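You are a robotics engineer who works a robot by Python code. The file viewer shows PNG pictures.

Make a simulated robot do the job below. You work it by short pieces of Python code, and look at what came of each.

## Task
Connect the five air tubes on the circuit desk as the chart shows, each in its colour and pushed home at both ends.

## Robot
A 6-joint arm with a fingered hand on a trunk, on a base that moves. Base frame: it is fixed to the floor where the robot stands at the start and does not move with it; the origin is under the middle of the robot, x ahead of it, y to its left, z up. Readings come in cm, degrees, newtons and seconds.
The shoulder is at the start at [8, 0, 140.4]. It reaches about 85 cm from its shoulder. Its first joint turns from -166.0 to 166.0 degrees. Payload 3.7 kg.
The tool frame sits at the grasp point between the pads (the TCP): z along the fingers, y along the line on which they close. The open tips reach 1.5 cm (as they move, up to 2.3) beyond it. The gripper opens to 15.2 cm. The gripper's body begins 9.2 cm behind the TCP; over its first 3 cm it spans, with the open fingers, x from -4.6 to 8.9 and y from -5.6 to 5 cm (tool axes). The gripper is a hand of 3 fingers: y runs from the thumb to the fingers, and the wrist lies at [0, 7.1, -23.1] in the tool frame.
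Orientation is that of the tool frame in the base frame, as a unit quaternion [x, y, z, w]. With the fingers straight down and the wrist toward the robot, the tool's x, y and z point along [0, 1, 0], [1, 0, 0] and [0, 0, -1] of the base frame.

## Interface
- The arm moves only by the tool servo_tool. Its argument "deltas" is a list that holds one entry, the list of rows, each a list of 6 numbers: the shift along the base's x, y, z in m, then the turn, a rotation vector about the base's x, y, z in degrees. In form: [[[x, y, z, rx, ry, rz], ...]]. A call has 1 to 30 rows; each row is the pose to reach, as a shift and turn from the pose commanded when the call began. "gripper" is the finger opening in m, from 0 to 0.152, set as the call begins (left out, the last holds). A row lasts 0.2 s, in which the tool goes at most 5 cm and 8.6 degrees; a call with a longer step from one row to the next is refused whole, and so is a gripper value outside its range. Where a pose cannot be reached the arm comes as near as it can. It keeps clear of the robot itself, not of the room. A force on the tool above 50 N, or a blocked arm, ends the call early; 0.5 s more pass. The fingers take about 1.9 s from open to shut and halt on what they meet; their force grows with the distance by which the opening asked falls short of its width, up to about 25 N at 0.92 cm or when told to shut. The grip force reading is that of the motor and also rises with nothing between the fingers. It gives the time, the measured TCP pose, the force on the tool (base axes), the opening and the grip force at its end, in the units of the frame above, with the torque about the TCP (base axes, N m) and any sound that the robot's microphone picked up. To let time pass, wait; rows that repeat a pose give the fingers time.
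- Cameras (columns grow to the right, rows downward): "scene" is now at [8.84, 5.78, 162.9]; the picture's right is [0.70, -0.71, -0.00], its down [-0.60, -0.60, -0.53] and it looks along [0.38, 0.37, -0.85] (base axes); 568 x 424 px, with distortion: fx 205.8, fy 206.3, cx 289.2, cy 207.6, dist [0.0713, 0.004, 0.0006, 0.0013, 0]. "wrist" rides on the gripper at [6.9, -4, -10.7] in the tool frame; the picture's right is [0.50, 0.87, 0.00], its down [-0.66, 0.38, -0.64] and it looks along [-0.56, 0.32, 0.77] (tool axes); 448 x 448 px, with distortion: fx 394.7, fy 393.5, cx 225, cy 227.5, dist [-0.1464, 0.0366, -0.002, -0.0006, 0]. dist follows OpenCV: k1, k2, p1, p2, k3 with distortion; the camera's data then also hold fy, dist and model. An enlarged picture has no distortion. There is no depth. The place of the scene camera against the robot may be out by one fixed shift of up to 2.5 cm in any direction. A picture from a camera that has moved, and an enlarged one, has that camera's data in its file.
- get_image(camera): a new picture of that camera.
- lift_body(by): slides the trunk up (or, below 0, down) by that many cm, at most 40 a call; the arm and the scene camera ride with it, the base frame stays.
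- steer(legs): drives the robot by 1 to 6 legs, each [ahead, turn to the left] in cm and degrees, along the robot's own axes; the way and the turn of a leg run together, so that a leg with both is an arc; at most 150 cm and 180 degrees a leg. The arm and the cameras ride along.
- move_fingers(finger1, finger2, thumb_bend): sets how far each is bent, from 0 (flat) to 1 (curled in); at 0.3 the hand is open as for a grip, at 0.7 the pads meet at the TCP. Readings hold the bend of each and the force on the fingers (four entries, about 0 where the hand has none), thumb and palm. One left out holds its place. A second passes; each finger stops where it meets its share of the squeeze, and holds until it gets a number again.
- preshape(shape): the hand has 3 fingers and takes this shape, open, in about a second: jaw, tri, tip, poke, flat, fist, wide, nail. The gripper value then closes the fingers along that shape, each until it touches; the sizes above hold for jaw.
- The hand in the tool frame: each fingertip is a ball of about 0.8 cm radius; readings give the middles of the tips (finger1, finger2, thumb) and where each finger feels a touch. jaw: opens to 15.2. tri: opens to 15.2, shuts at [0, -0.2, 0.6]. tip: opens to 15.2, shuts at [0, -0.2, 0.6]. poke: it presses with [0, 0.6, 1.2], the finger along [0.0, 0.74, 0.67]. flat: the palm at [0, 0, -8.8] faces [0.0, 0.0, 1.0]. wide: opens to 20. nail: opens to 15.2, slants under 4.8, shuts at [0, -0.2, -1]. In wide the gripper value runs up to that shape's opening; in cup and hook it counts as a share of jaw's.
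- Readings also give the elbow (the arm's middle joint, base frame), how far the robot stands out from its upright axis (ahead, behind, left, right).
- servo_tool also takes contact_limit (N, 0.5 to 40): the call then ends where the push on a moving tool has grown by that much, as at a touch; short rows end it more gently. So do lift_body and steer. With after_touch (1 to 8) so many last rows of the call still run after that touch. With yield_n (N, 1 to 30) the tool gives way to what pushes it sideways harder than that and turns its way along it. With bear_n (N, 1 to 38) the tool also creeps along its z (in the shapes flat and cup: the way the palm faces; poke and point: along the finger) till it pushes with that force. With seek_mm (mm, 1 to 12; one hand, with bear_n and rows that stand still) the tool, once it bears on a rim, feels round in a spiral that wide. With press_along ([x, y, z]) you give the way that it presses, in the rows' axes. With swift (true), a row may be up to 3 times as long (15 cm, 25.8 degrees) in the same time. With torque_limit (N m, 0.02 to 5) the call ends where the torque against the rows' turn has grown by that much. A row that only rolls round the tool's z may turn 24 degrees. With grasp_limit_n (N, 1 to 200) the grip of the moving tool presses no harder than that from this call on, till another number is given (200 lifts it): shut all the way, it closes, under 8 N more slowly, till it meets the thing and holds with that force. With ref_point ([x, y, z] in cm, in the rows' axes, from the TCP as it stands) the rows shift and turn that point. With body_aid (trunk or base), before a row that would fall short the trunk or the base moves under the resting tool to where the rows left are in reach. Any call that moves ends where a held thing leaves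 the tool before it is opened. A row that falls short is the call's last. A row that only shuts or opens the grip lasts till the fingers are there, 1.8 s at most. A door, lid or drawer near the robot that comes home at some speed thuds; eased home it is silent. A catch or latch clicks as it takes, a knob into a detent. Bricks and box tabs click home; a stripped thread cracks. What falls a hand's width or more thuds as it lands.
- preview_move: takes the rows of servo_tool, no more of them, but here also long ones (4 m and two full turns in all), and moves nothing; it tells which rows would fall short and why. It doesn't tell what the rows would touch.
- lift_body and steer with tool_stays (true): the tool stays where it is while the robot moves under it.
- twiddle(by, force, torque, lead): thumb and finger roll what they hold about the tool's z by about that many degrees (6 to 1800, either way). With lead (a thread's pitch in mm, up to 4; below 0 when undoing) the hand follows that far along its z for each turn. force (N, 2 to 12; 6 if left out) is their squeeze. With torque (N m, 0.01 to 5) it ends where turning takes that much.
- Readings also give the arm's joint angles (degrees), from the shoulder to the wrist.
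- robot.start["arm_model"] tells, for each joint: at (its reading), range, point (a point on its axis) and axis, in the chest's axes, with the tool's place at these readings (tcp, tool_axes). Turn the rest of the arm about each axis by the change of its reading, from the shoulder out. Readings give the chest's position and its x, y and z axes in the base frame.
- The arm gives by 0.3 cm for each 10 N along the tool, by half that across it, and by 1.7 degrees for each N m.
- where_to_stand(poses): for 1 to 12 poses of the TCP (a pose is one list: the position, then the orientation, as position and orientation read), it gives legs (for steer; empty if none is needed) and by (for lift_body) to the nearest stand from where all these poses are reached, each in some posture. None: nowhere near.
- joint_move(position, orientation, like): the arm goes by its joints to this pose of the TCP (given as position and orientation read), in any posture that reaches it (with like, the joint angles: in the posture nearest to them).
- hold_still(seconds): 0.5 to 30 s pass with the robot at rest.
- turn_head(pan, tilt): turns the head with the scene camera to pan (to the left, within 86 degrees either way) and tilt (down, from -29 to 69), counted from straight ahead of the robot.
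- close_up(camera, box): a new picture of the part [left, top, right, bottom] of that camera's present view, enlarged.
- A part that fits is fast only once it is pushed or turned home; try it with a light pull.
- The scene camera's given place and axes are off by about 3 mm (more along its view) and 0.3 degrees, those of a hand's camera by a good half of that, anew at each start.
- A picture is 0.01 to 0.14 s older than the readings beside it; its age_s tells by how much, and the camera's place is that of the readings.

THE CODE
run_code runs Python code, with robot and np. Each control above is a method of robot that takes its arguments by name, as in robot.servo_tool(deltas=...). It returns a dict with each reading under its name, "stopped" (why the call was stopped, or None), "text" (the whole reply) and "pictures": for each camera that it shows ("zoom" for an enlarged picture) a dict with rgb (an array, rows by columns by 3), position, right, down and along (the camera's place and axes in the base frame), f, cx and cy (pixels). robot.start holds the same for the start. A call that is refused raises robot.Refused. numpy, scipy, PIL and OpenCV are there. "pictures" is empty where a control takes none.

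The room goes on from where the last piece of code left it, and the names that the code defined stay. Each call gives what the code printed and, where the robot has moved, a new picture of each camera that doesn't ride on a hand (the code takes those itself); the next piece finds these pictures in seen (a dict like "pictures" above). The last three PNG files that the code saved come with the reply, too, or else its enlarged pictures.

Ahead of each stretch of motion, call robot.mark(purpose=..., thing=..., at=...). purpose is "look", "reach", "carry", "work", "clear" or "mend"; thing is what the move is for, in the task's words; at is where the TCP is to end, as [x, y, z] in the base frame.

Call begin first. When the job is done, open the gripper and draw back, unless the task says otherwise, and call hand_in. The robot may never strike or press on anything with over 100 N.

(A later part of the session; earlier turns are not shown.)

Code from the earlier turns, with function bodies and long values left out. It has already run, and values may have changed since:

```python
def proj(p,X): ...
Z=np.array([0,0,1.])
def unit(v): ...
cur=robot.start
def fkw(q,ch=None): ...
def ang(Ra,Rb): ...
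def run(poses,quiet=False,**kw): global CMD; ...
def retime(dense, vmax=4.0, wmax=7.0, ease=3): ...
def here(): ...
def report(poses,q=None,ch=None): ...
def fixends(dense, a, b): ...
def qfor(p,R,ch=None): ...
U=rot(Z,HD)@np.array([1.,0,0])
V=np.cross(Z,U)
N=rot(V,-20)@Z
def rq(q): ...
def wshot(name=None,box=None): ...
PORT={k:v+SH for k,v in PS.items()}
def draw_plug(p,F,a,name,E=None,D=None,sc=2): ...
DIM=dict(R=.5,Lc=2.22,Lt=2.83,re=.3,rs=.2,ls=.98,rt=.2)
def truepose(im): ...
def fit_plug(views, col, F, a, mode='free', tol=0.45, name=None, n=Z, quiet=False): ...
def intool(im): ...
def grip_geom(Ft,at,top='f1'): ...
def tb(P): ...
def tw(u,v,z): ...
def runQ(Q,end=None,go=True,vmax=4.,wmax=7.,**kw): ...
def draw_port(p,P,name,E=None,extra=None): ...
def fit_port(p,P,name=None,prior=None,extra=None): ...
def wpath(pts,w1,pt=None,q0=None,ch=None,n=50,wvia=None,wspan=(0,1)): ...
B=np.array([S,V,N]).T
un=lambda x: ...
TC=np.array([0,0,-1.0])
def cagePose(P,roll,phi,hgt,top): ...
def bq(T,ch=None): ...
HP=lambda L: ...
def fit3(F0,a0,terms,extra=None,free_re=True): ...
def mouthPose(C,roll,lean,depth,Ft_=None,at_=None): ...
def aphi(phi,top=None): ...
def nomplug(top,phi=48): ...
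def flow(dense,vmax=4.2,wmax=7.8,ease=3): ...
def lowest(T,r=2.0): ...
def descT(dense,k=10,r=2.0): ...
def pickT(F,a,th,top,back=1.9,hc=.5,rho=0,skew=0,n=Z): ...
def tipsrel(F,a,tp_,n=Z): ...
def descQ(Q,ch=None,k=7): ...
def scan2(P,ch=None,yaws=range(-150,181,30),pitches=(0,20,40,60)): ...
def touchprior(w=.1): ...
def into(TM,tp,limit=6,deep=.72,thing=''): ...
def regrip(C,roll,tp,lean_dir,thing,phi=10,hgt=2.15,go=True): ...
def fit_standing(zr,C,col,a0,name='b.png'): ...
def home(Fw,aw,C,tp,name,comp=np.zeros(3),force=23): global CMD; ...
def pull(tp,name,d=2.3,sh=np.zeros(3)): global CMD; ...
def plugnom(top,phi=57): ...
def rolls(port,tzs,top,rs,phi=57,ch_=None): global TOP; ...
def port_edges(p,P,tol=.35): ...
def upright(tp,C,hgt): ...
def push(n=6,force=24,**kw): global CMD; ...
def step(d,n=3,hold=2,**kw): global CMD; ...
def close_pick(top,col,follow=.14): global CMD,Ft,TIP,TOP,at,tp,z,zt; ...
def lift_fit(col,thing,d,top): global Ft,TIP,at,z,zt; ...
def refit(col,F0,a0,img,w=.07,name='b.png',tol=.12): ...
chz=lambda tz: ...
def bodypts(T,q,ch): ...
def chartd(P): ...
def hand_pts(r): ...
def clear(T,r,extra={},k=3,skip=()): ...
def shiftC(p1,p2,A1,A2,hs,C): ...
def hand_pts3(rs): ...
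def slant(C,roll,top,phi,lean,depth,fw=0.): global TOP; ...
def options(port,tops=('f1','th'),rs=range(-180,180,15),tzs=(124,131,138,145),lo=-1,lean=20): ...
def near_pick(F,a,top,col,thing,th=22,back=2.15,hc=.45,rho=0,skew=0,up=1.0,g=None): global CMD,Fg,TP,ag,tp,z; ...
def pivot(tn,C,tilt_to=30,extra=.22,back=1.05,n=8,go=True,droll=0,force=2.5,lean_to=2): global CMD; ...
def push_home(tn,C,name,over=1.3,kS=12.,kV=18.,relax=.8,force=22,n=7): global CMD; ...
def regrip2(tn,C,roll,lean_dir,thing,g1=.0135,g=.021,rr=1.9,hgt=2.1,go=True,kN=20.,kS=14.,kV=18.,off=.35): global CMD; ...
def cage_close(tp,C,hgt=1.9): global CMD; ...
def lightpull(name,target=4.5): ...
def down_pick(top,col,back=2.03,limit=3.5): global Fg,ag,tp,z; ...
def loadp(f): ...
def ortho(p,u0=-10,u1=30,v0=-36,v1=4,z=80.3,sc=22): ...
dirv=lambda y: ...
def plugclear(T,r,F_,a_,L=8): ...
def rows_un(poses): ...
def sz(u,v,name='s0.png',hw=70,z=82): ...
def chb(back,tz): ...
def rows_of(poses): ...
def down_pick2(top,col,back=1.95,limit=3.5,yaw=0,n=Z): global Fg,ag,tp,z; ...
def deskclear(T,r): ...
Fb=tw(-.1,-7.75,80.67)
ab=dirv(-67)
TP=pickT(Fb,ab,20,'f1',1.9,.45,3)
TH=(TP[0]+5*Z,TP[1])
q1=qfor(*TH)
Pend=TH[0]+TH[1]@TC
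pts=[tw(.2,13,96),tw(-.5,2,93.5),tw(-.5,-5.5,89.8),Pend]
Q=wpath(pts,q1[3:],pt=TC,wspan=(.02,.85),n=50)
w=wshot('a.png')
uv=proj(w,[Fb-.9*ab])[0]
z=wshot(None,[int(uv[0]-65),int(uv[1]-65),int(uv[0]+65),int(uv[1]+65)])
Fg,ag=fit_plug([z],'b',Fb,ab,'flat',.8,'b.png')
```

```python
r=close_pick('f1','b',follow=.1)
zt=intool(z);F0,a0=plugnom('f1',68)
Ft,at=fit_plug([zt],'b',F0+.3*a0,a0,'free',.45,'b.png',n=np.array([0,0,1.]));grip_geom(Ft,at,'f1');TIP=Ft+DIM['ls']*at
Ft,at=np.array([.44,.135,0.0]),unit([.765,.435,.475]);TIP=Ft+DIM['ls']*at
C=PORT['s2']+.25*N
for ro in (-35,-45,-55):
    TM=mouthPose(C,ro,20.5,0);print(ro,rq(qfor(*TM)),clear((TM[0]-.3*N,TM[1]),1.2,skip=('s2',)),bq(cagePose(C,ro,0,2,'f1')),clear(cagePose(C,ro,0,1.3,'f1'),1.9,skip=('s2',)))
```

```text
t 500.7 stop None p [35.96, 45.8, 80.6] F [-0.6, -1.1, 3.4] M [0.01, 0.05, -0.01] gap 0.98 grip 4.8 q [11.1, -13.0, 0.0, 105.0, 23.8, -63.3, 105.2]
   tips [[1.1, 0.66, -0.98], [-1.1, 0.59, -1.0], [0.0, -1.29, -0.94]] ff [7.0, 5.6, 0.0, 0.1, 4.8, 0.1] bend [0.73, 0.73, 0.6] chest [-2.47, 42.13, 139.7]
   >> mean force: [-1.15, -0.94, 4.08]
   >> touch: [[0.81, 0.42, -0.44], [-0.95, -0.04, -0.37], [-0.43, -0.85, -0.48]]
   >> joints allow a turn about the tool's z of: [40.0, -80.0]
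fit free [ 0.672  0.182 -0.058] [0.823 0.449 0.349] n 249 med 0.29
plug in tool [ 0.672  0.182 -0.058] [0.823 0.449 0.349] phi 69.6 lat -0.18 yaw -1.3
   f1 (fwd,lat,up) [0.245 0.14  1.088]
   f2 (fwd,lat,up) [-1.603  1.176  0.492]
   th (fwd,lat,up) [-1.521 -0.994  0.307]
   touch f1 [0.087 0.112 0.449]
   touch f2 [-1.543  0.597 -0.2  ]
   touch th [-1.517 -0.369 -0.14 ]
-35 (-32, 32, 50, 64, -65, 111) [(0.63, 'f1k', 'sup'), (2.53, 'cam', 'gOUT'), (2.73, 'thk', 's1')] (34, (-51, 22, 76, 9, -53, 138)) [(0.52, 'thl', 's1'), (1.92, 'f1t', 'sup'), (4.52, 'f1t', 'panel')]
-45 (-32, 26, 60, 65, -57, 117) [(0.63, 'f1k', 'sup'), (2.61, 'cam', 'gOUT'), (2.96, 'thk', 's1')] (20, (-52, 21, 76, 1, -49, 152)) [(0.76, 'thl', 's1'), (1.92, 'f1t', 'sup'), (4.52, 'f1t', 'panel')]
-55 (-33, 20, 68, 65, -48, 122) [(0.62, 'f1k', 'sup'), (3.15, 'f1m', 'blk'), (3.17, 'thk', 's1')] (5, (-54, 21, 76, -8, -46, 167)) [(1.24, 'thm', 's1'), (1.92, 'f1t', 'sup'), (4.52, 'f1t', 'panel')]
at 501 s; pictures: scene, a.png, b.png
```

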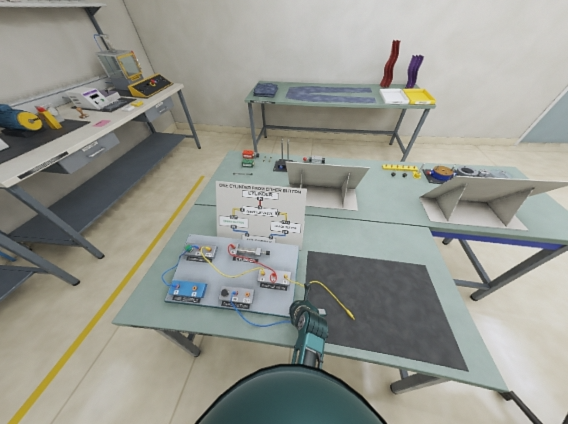

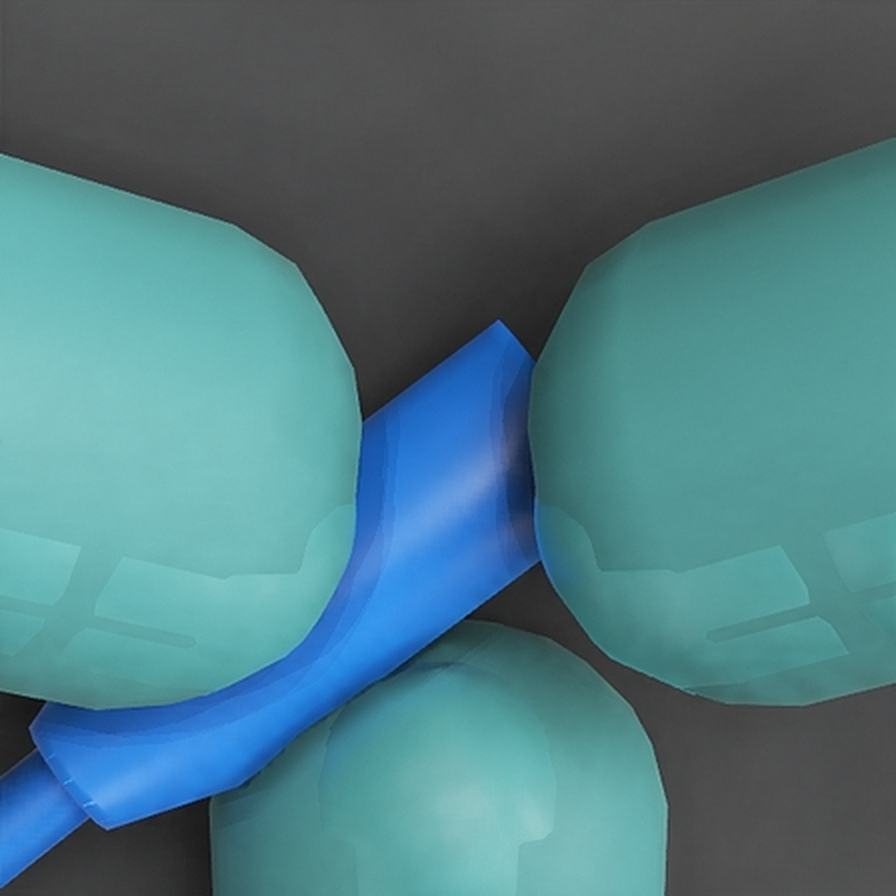

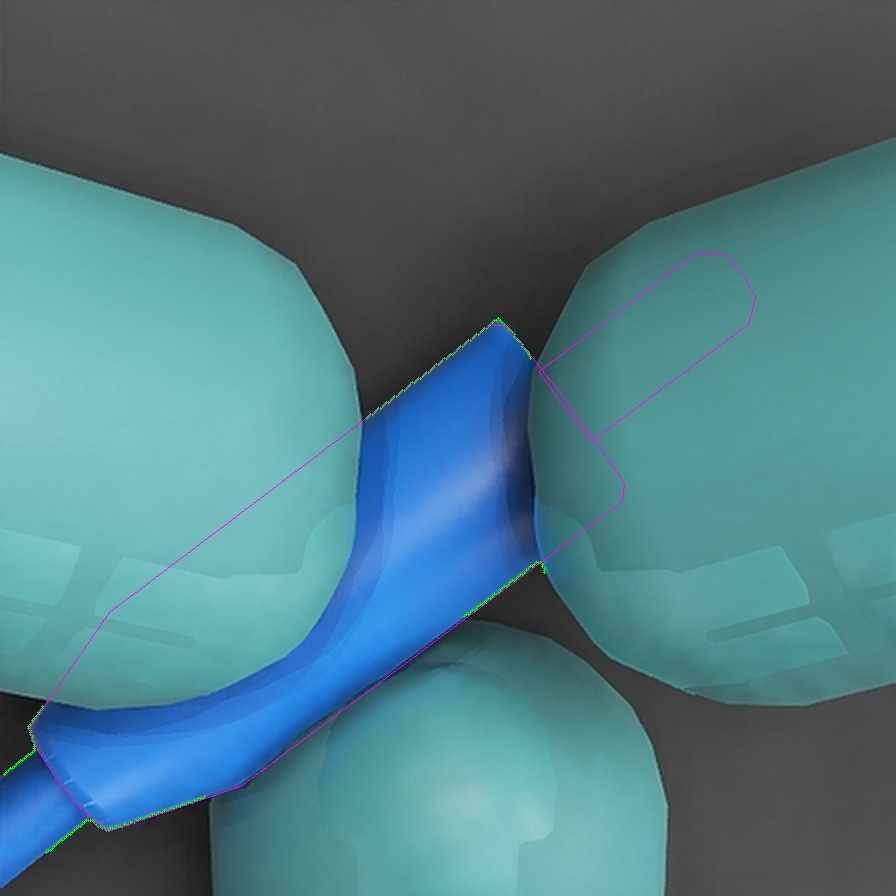

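```python
TM=mouthPose(C,-45,20.5,0);TH=(TM[0]+1.7*N,TM[1]);q1=qfor(*TH);Pend=TH[0]+TH[1]@Ft;p0=tb(here()[0]+here()[1]@Ft);print(p0,tb(Pend),rq(q1))
pts=[tw(p0[0]-.05,p0[1]+.1,p0[2]+2.2),tw(-1.5,-2,91),tw(-2.5,12,101),tw(-4,27,105),tw(-2,38,99),Pend+2.2*N,Pend]
Q=wpath(pts,q1[3:],wspan=(.12,.9),n=70,wvia=[35,-95,125]);descQ(Q,k=12)
dense=[fkw(q_) for q_ in Q];print([clear(T,1.3,k=1)[0] for T in dense[14::5]],deskclear(dense[5],1.3),deskclear(dense[10],1.3))
path=retime(fixends(dense,here(),TH),3,7.5);report(path);print(robot.preview_move(deltas=[rows_of(path[:30])])['text'][:200])
```

```text
[-0.272 -7.24  80.678] [ 2.238 38.734 89.381] (-32, 24, 67, 62, -59, 122)
(11, -13, 105, 24, -63, 105) plug [-0.4 -7.3 80.7] yaw -65 g(fwd,lat,up) [ 0.14  0.06 -0.99] wrist [ -9.  -6. 103.] low z 80.4
(10, -17, 115, 24, -63, 105) plug [-0.4 -6.5 84.9] yaw -63 g(fwd,lat,up) [ 0.09  0.15 -0.99] wrist [-11.  -5. 106.] low z 84.3
(4, -21, 127, 24, -68, 108) plug [-1.3 -3.  89.8] yaw -57 g(fwd,lat,up) [ 0.08  0.2  -0.98] wrist [-14.  -3. 111.] low z 89.0
(-2, -19, 136, 25, -78, 113) plug [-1.9  1.3 94.2] yaw -50 g(fwd,lat,up) [ 0.12  0.22 -0.97] wrist [-14.  -1. 115.] low z 93.5
(-11, -13, 142, 28, -89, 120) plug [-2.2  7.8 98.9] yaw -39 g(fwd,lat,up) [ 0.17  0.26 -0.95] wrist [-13.   2. 120.] low z 98.3
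(-19, -7, 143, 32, -94, 124) plug [ -2.7  13.6 101.6] yaw -29 g(fwd,lat,up) [ 0.21  0.3  -0.93] wrist [-12.   5. 122.] low z 101.1
(-27, -2, 142, 36, -95, 125) plug [ -3.7  19.9 103.8] yaw -18 g(fwd,lat,up) [ 0.23  0.36 -0.91] wrist [-12.   8. 123.] low z 103.1
(-31, 3, 136, 42, -90, 125) plug [ -4.1  26.1 105. ] yaw -9 g(fwd,lat,up) [ 0.27  0.44 -0.85] wrist [-10.  11. 123.] low z 104.1
(-34, 9, 119, 50, -80, 124) plug [ -2.9  33.3 103.1] yaw -4 g(fwd,lat,up) [ 0.42  0.51 -0.75] wrist [ -5.  16. 120.] low z 102.2
(-35, 13, 102, 57, -69, 123) plug [-2.  37.9 99.3] yaw -4 g(fwd,lat,up) [ 0.59  0.5  -0.64] wrist [ -2.  20. 115.] low z 98.6
(-34, 15, 88, 62, -59, 122) plug [-0.  38.7 94.5] yaw -11 g(fwd,lat,up) [ 0.71  0.43 -0.55] wrist [  0.  20. 110.] low z 93.7
(-32, 24, 67, 62, -59, 122) plug [ 2.2 38.7 89.4] yaw -24 g(fwd,lat,up) [ 0.8   0.24 -0.56] wrist [  5.  22. 107.] low z 88.7
[(8.82, 'thk', 'Y'), (10.35, 'thk', 'Y'), (12.4, 'f1k', 'Y'), (14.29, 'f1k', 'A'), (15.17, 'tht', 'bIN'), (16.14, 'f1t', 'bIN'), (16.78, 'f1k', 'bIN'), (15.94, 'f1k', 'bIN'), (14.3, 'f1k', 's2'), (10.14, 'f1k', 's2'), (5.34, 'f1k', 's2'), (1.92, 'f1d', 's2')] [(3.56, 'thk'), (3.57, 'thk'), (3.7, 'thk')] [(6.56, 'thk'), (6.6, 'thk'), (6.67, 'thk')]
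26 rows; qmin [-35. -20.  67.  24. -95. 105.] qmax [ 11.  24. 143.  62. -59. 125.] end [-32.  24.  67.  62. -59. 122.] maxstep 8.9
every row is in reach
fingertips at the last pose, as now bent (base frame): [[30.4, 90.2, 89.7], [28.2, 90.1, 90.4], [29.3, 91.9, 90.9]]
at 501 s; pictures: scene
```

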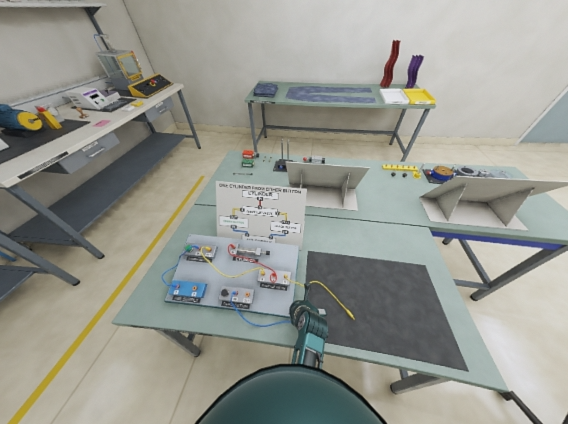

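```python
pts=[tw(p0[0]+.1,p0[1]+.1,p0[2]+2.2),tw(0,-2,91),tw(-2,12,101),tw(-4.2,27,106),tw(-2.5,39,101),Pend+2.2*N,Pend]
Q=wpath(pts,q1[3:],wspan=(.1,.9),n=70,wvia=[35,-97,125])
robot.mark(purpose='carry',thing='blue tube to air supply 2',at=[float(x) for x in TH[0]])
r=runQ(Q,TH,vmax=3.0,wmax=7.5,gripper=0.0,grasp_limit_n=13)
w=wshot('a.png');zz=sz(3,25,hw=60)
```

```text
27 rows; qmin [-37. -18.  67.  24. -97. 105.] qmax [ 11.  24. 143.  62. -59. 125.] end [-32.  24.  67.  62. -59. 122.] maxstep 8.4
t 506.6 stop None p [29.1, 91.16, 89.45] F [0.5, 1.1, -0.4] M [0.01, -0.03, 0.04] gap 0.85 grip 9.0 q [-32.2, 24.0, 0.0, 66.1, 62.8, -59.1, 121.7]
   tips [[1.04, 0.57, -1.0], [-1.06, 0.64, -1.03], [0.0, -1.29, -0.94]] ff [8.4, 9.1, 0.0, 0.0, 9.5, 0.0] bend [0.73, 0.74, 0.6] chest [-2.38, 42.18, 139.76]
   >> touch: [[0.58, 0.42, -0.29], [-0.84, -0.1, -0.57], [-0.37, -0.78, -0.78]]
   >> joints allow a turn about the tool's z of: [30.0, -60.0]
at 507 s; pictures: scene, a.png, s0.png
```

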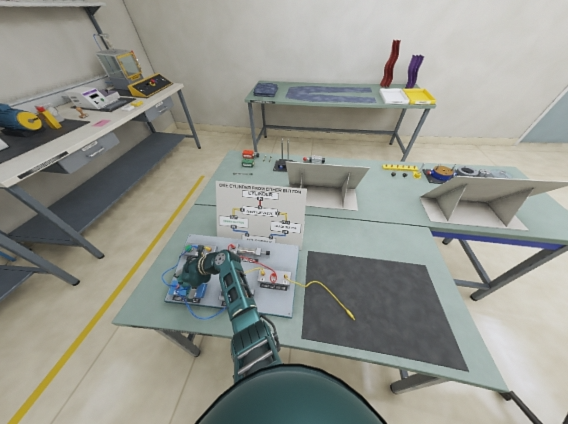

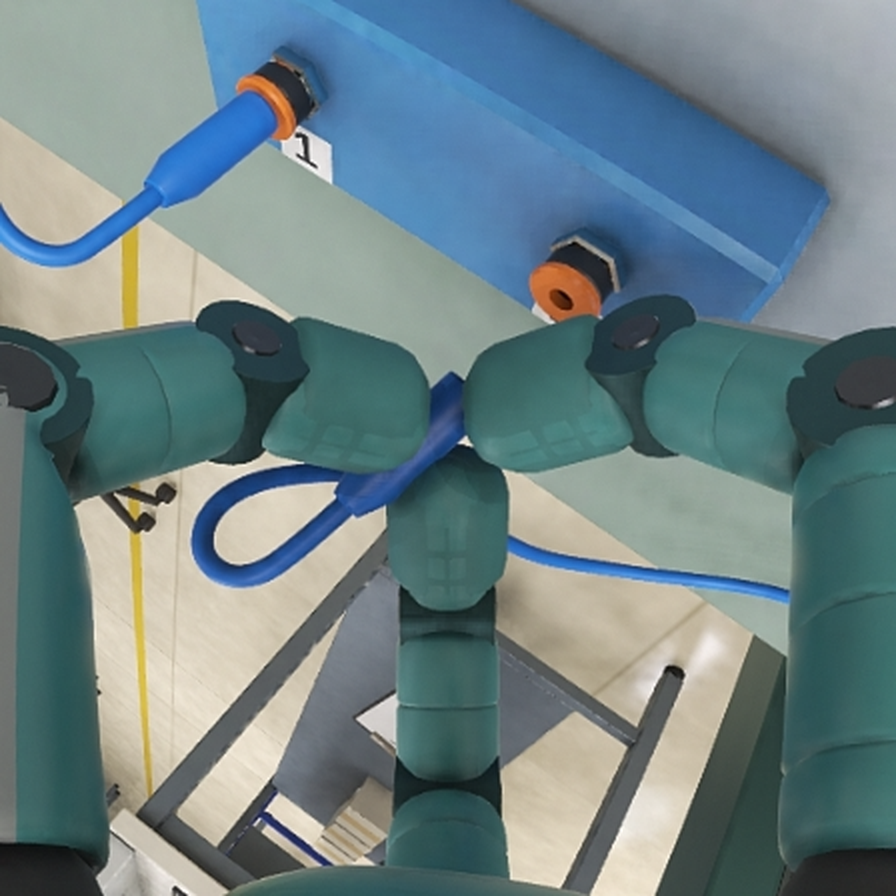

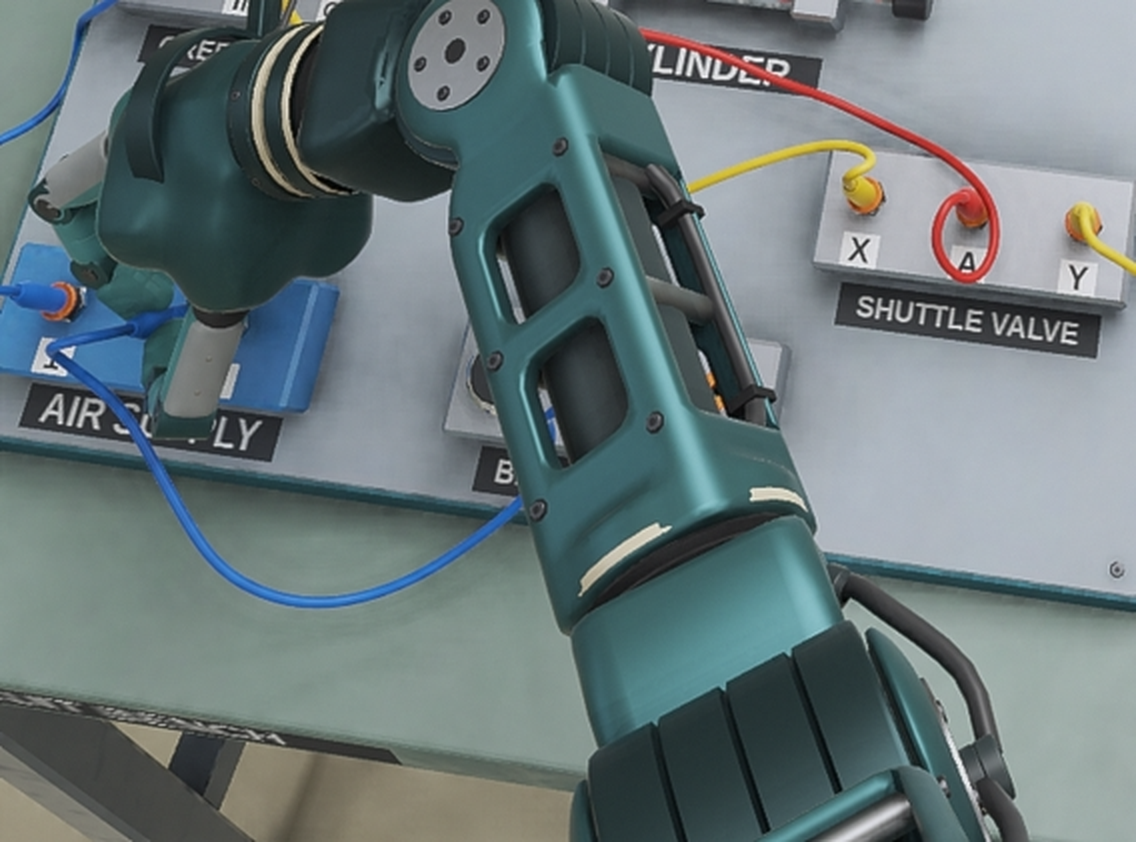

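```python
z1=wshot('a.png',[160,225,205,270]);z2=wshot('c.png',[205,175,250,220]);zp=wshot(None,[253,102,323,172]);tp=truepose(zp)
Pp=fit_port(zp,PORT['s2'],'b.png');print((Pp-PORT['s2'])@B)
```

```text
port [30.488 91.12  86.963] moved [-0.127 -0.022  0.178] n 447 rms 1.05 sd 0.022
[-0.061  0.004  0.211]
at 507 s; pictures: a.png, c.png, b.png
```

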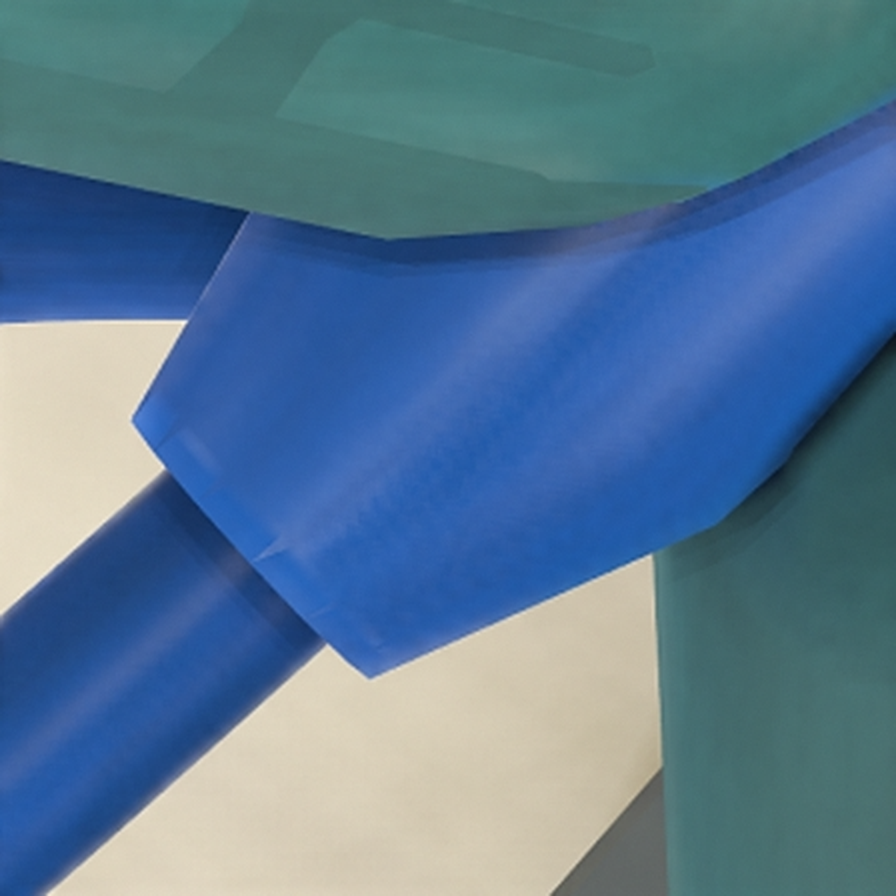

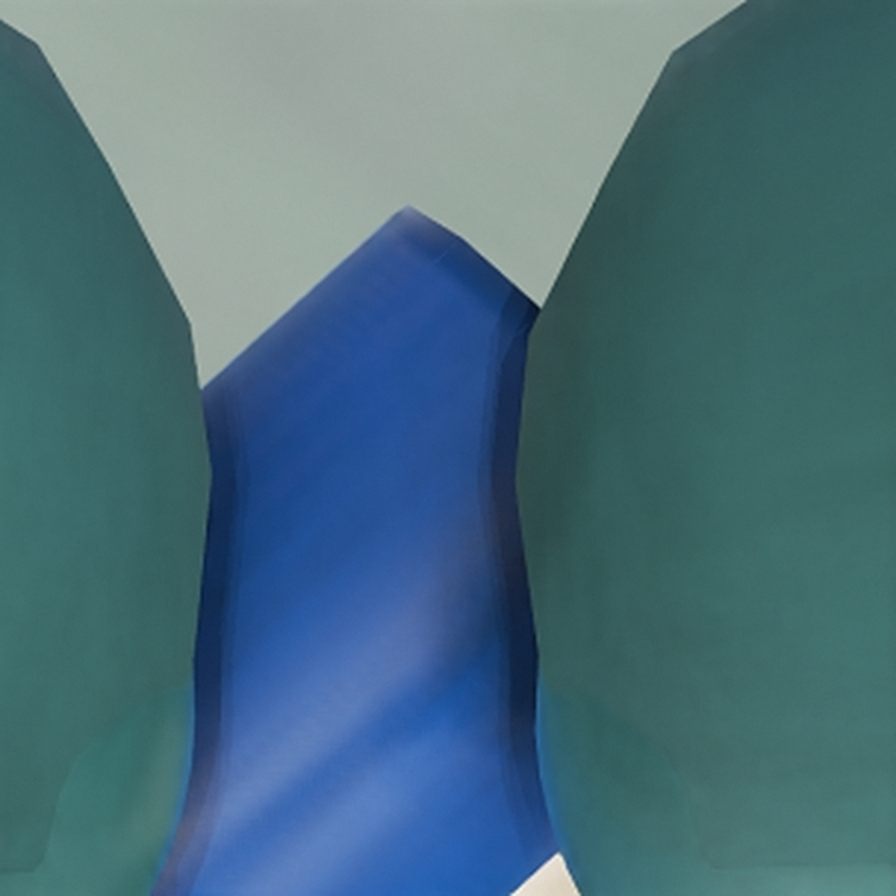

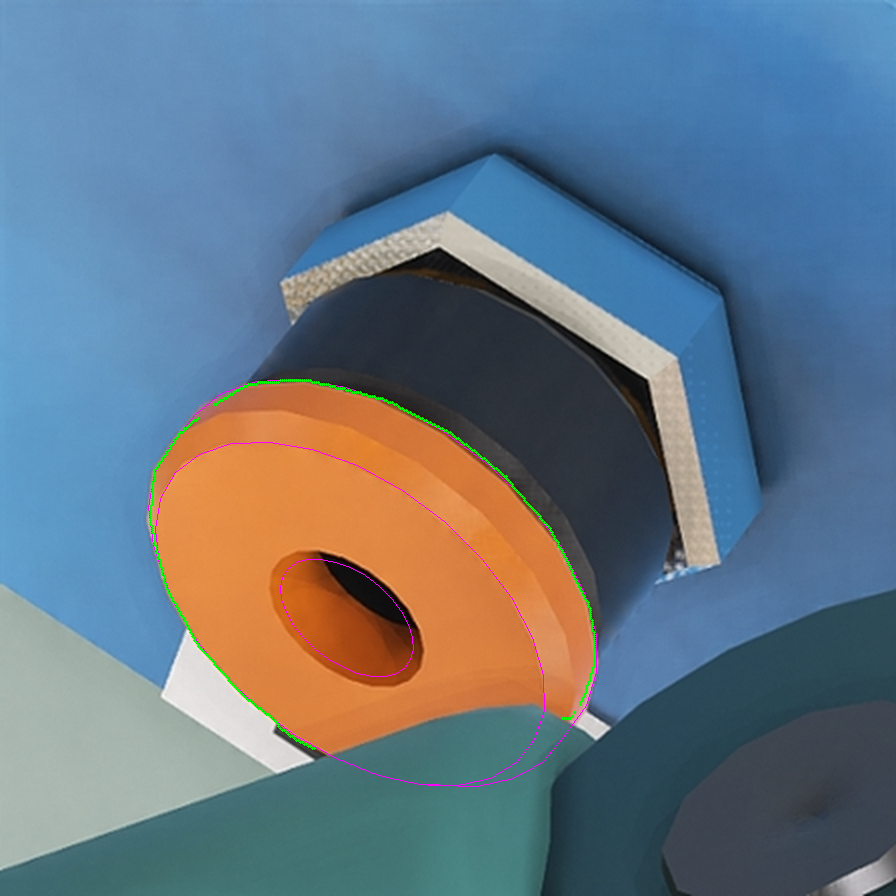

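```python
t1,t2=intool(z1),intool(z2)
S1=HP([(248,213),(217,267),(187,320),(158,373),(132,420),(370,679),(430,652),(510,617),(590,581),(652,553),(718,524)])
R1=HP([(148,446),(165,468),(210,515),(253,563),(292,609),(325,642),(348,662)])
S2=HP([(201,389),(250,345),(300,300),(355,250),(395,215),(460,236),(500,272),(540,309),(558,852),(535,872),(511,892)])
Ft,at=fit3(Ft,at,[(t1,S1,.8,'s'),(t1,R1,.8,'c'),(t2,S2,.8,'s')],touchprior(.12));grip_geom(Ft,at,'f1');TIP=Ft+DIM['ls']*at
draw_plug(t1,Ft,at,'a.png',S1)
C=Pp;print('tip now',(tp[0]+tp[1]@TIP-C)@B,'axis',(tp[1]@at)@B)
TM=mouthPose(C,-44,19.5,0);print(rq(qfor(*TM)),'turn',ang(TM[1],tp[1]),clear((TM[0]-.3*N,TM[1]),1.2,k=5))
```

```text
[ 1.   0.7  0.2 -0.8 -0.1  0.1 -0.6  0.2  0.4  0.5  1.1  0.5  0.7 -1.7 -1.6  0.4  0.4 -0.3 -0.6 -0.6 -0.5 -0.3  5.1  2.3 -0.7 -1.1 -0.1 -0.5 -1.3  0.1 -0.8
  0.   0.5 -0.5] sd [0.002 0.022 0.011 0.009 0.005]
plug in tool [ 0.486  0.074 -0.031] [0.771 0.407 0.489] phi 60.7 lat -0.18 yaw -1.9
   f1 (fwd,lat,up) [0.155 0.087 1.209]
   f2 (fwd,lat,up) [-1.451  1.193  0.425]
   th (fwd,lat,up) [-1.375 -0.998  0.195]
   touch f1 [0.087 0.234 0.365]
   touch f2 [-1.357  0.475 -0.107]
   touch th [-1.374 -0.362  0.061]
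tip now [0.263 0.044 1.625] axis [ 0.252 -0.214 -0.944]
(-32, 28, 57, 63, -60, 118) turn 3.991625760260262 [(0.18, 'f1t', 's2'), (0.6, 'f1k', 'sup'), (2.22, 'cam', 'gOUT'), (2.8, 'thk', 's1'), (3.12, 'f1k', 'panel')]
at 507 s; pictures: a.png
```

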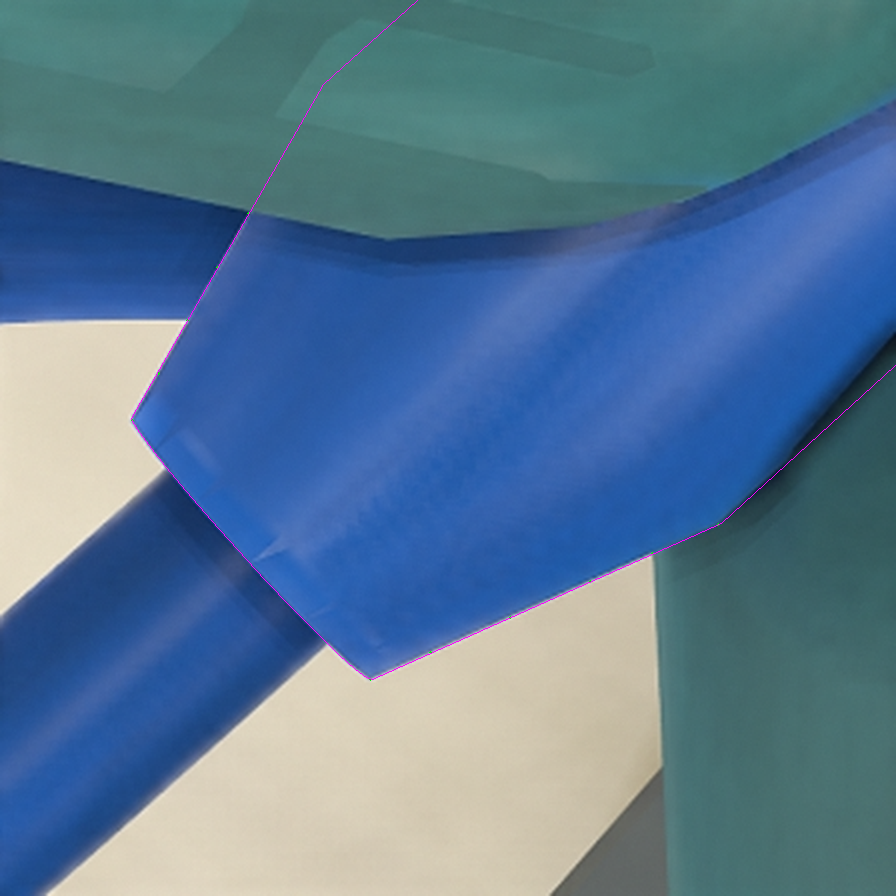

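```python
C=Pp+.06*unit(zp['position']-Pp)
TM=mouthPose(C,-45,20.5,0);CMD=tp
r=into(TM,tp,limit=3.5,deep=.5,thing='blue plug into air supply 2')
zn=wshot('b.png',[205,140,295,230]);tn=truepose(zn);print('tip',(tn[0]+tn[1]@TIP-C)@B,'axis',(tn[1]@at)@B)
z1=wshot('a.png',[155,228,200,273]);z2=wshot('c.png',[205,175,250,220])
```

```text
t 509.1 stop stopped in row 9: the force on the tool changed by as much as was asked; the commanded pose now lies on the row's line, as far along as the tool got p [29.43, 91.39, 87.6] F [-0.4, 0.7, -0.1] M [0.0, 0.0, 0.01] gap 0.9 grip 11.5 q [-32.7, 27.1, 0.0, 58.6, 61.5, -58.4, 119.4]
   tips [[1.18, 0.51, -1.2], [-1.06, 0.64, -1.03], [0.0, -1.29, -0.94]] ff [8.1, 10.7, 0.1, 0.0, 10.4, 0.0] bend [0.73, 0.74, 0.6] chest [-2.41, 42.15, 139.75]
   >> touch: [[0.56, 0.36, -0.39], [-0.79, -0.06, -0.5], [-0.41, -0.78, -0.72]]
   >> joints allow a turn about the tool's z of: [30.0, -40.0]
   >> stopped in row 9: the force on the tool changed by as much as was asked; the commanded pose now lies on the row's line, as far along as the tool got
F [-0.27   0.766 -0.008]
tip [-0.067 -0.087 -0.286] axis [ 0.251 -0.25  -0.935]
at 509 s; pictures: scene, b.png, a.png, c.png
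```

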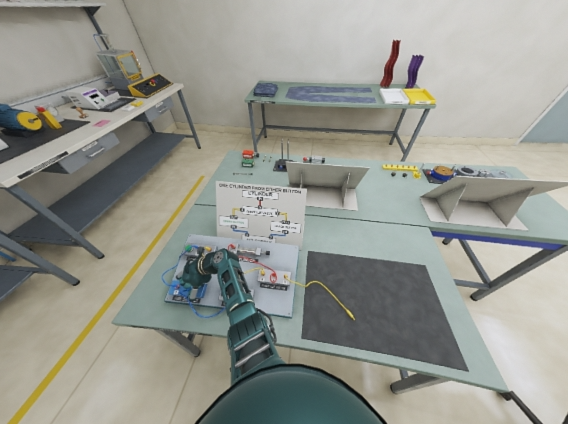

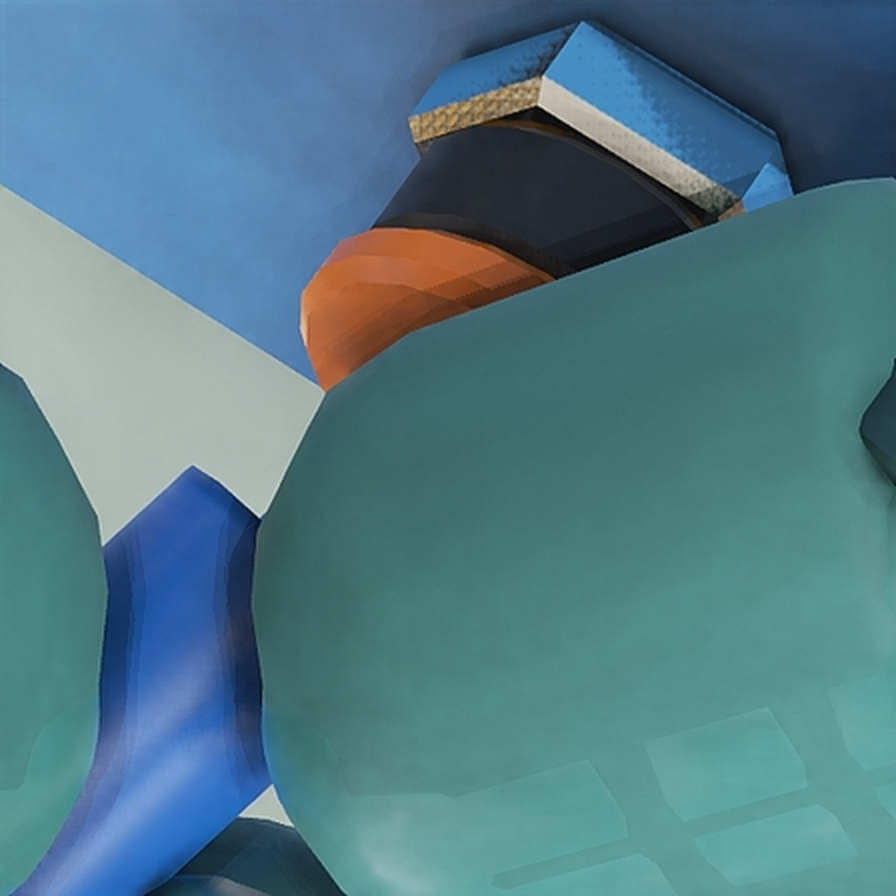

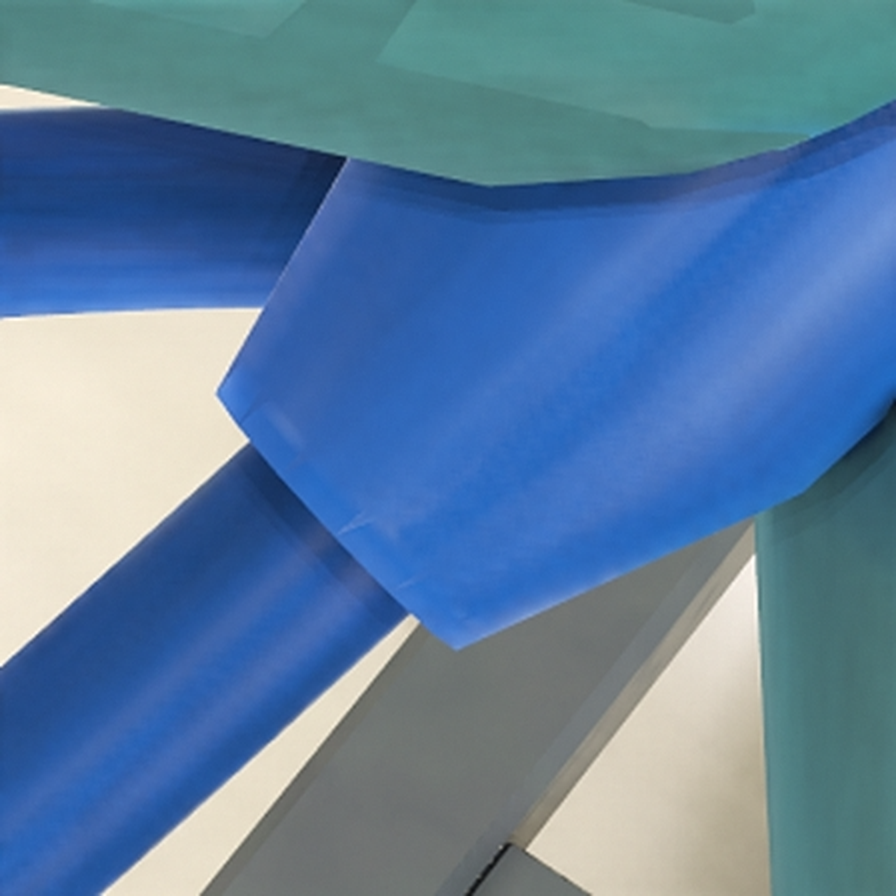

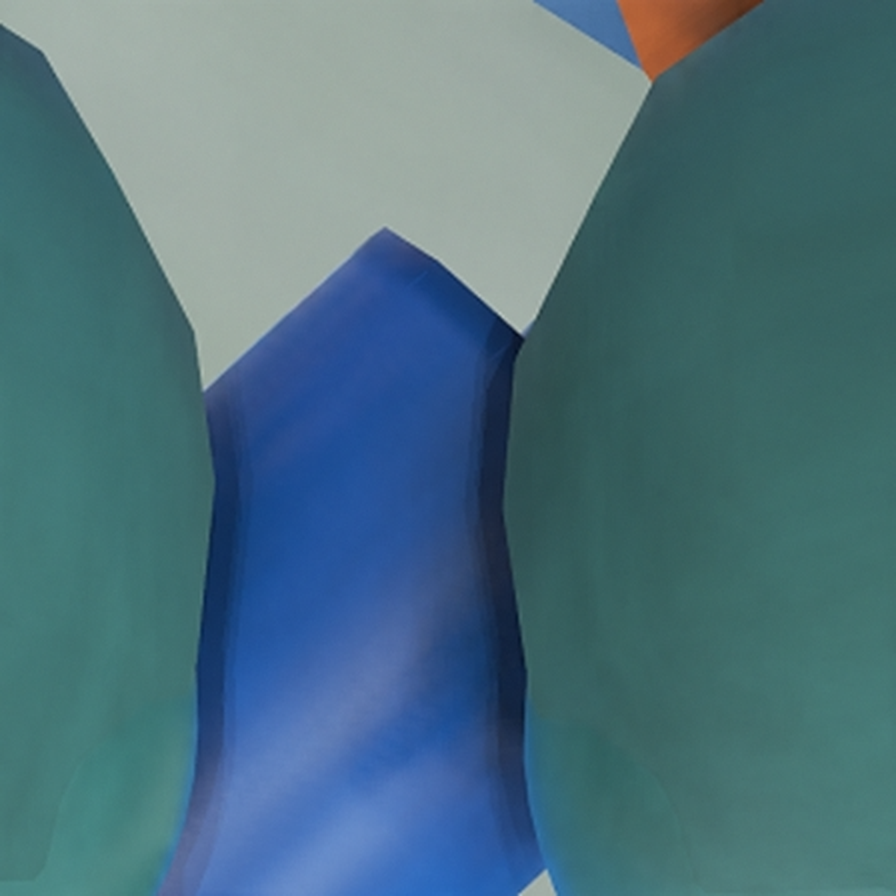

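```python
HX=[(280,281),(495,153),(447,211),(438,247),(722,293),(678,357)];HH=[-.98,-1.3,-.98,-.88,-1.3,-.98]
d=shiftC(zp,zn,HX,[(408,119),(583,21),(542,76),(537,106),(776,135),(742,200)],HH,C);C1=C+d
t1,t2=intool(z1),intool(z2)
S1=HP([(346,158),(305,232),(264,307),(238,355),(217,394),(457,650),(520,621),(600,585),(680,548),(755,515),(804,492)])
R1=HP([(232,419),(249,441),(295,489),(338,535),(378,580),(410,614),(435,634)])
S2=HP([(204,391),(250,349),(300,303),(345,262),(436,258),(480,298),(523,338),(546,869),(520,892)])
Ft,at=fit3(Ft-.05*at,at,[(t1,S1,.8,'s'),(t1,R1,.8,'c'),(t2,S2,.8,'s')],touchprior(.12));grip_geom(Ft,at,'f1');TIP=Ft+DIM['ls']*at
print('tip',(tn[0]+tn[1]@TIP-C1)@B,'axis',(tn[1]@at)@B);draw_port(zn,C1,'b.png',extra=(tn[0]+tn[1]@Ft,tn[1]@at))
```

```text
[-0.1 -0.1 -0.  -0.1  0.4  0.1 -0.6 -0.   1.7  0.3 -0.8 -0.2 -0.2 -0.3 -0.   0.3  0.4 -0.1 -0.3 -0.7 -0.6] shift [-0.071 -0.072 -0.047]
[ 1.3  0.7 -0.2 -0.9 -0.1 -0.1 -0.3  0.1  0.   0.8  0.6  0.8  1.1 -1.1 -1.5 -0.1  1.  -0.4 -0.3 -0.3 -0.1 -0.1  3.1 -0.5 -1.1 -0.9 -1.3 -0.3 -0.5  0.3  0.6
 -0.7] sd [0.002 0.02  0.01  0.008 0.004]
plug in tool [ 0.444  0.056 -0.059] [0.77  0.402 0.496] phi 60.3 lat -0.17 yaw -2.1
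   f1 (fwd,lat,up) [ 0.184 -0.06   1.419]
   f2 (fwd,lat,up) [-1.404  1.182  0.419]
   th (fwd,lat,up) [-1.319 -1.007  0.176]
   touch f1 [0.048 0.18  0.425]
   touch f2 [-1.215  0.482 -0.145]
   touch th [-1.321 -0.345 -0.022]
tip [-0.013  0.002 -0.19 ] axis [ 0.248 -0.242 -0.938]
at 509 s; pictures: b.png
```

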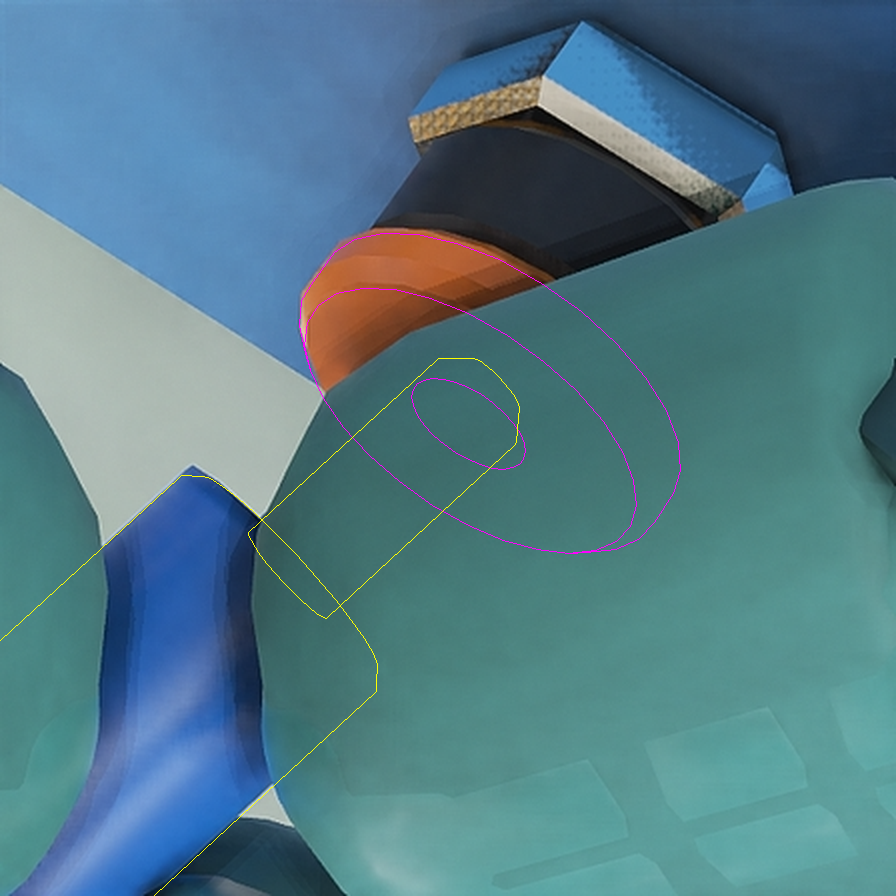

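```python
Ts=pivot(tn,C1,25,extra=.2,back=1.22,go=False,lean_to=3)
robot.mark(purpose='work',thing='stand the blue plug upright in air supply 2',at=[float(x) for x in Ts[-1][0]])
CMD=tn;r=run(Ts+[Ts[-1]],bear_n=3.2,press_along=[float(x) for x in -N],grasp_limit_n=6,gripper=0.0);print('F',np.array(cur['wrist_force'])@B)
zn=wshot('a.png',[160,130,300,270]);tn=truepose(zn);zr=wshot('c.png',[165,218,225,278])
```

```text
pivot point from [-0.554  0.53   1.854] to [ 0.066 -0.054  1.879] tilt 40.04978232833141
[(-33, 27, 60, 60, -58, 120), (-38, 23, 72, 41, -55, 131)] [[(0.48, 'f1t', 's2'), (1.06, 'f1k', 'sup'), (3.06, 'cam', 'gOUT')], [(0.77, 'f1t', 's2'), (1.55, 'f1k', 'sup'), (3.28, 'thk', 's1')], [(0.98, 'f1t', 's2'), (1.92, 'f1d', 'sup'), (3.23, 'thk', 's1')]]
t 511.4 stop None p [30.28, 90.64, 87.84] F [-3.2, 0.8, 3.3] M [-0.01, 0.06, -0.01] gap 0.91 grip 6.1 q [-38.0, 22.8, 0.0, 71.7, 41.3, -55.1, 130.5]
   tips [[0.66, 0.45, -1.42], [-1.18, 0.6, -0.95], [0.0, -1.29, -0.94]] ff [0.1, 7.6, 0.1, 0.0, 7.9, 0.1] bend [0.76, 0.73, 0.6] chest [-2.49, 42.14, 139.79]
   >> touch: [-, [-0.94, -0.01, -0.62], [-0.43, -0.88, -0.55]]
   >> joints allow a turn about the tool's z of: [20.0, -90.0]
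F [-1.665  1.428  4.118]
at 511 s; pictures: scene, a.png, c.png
```

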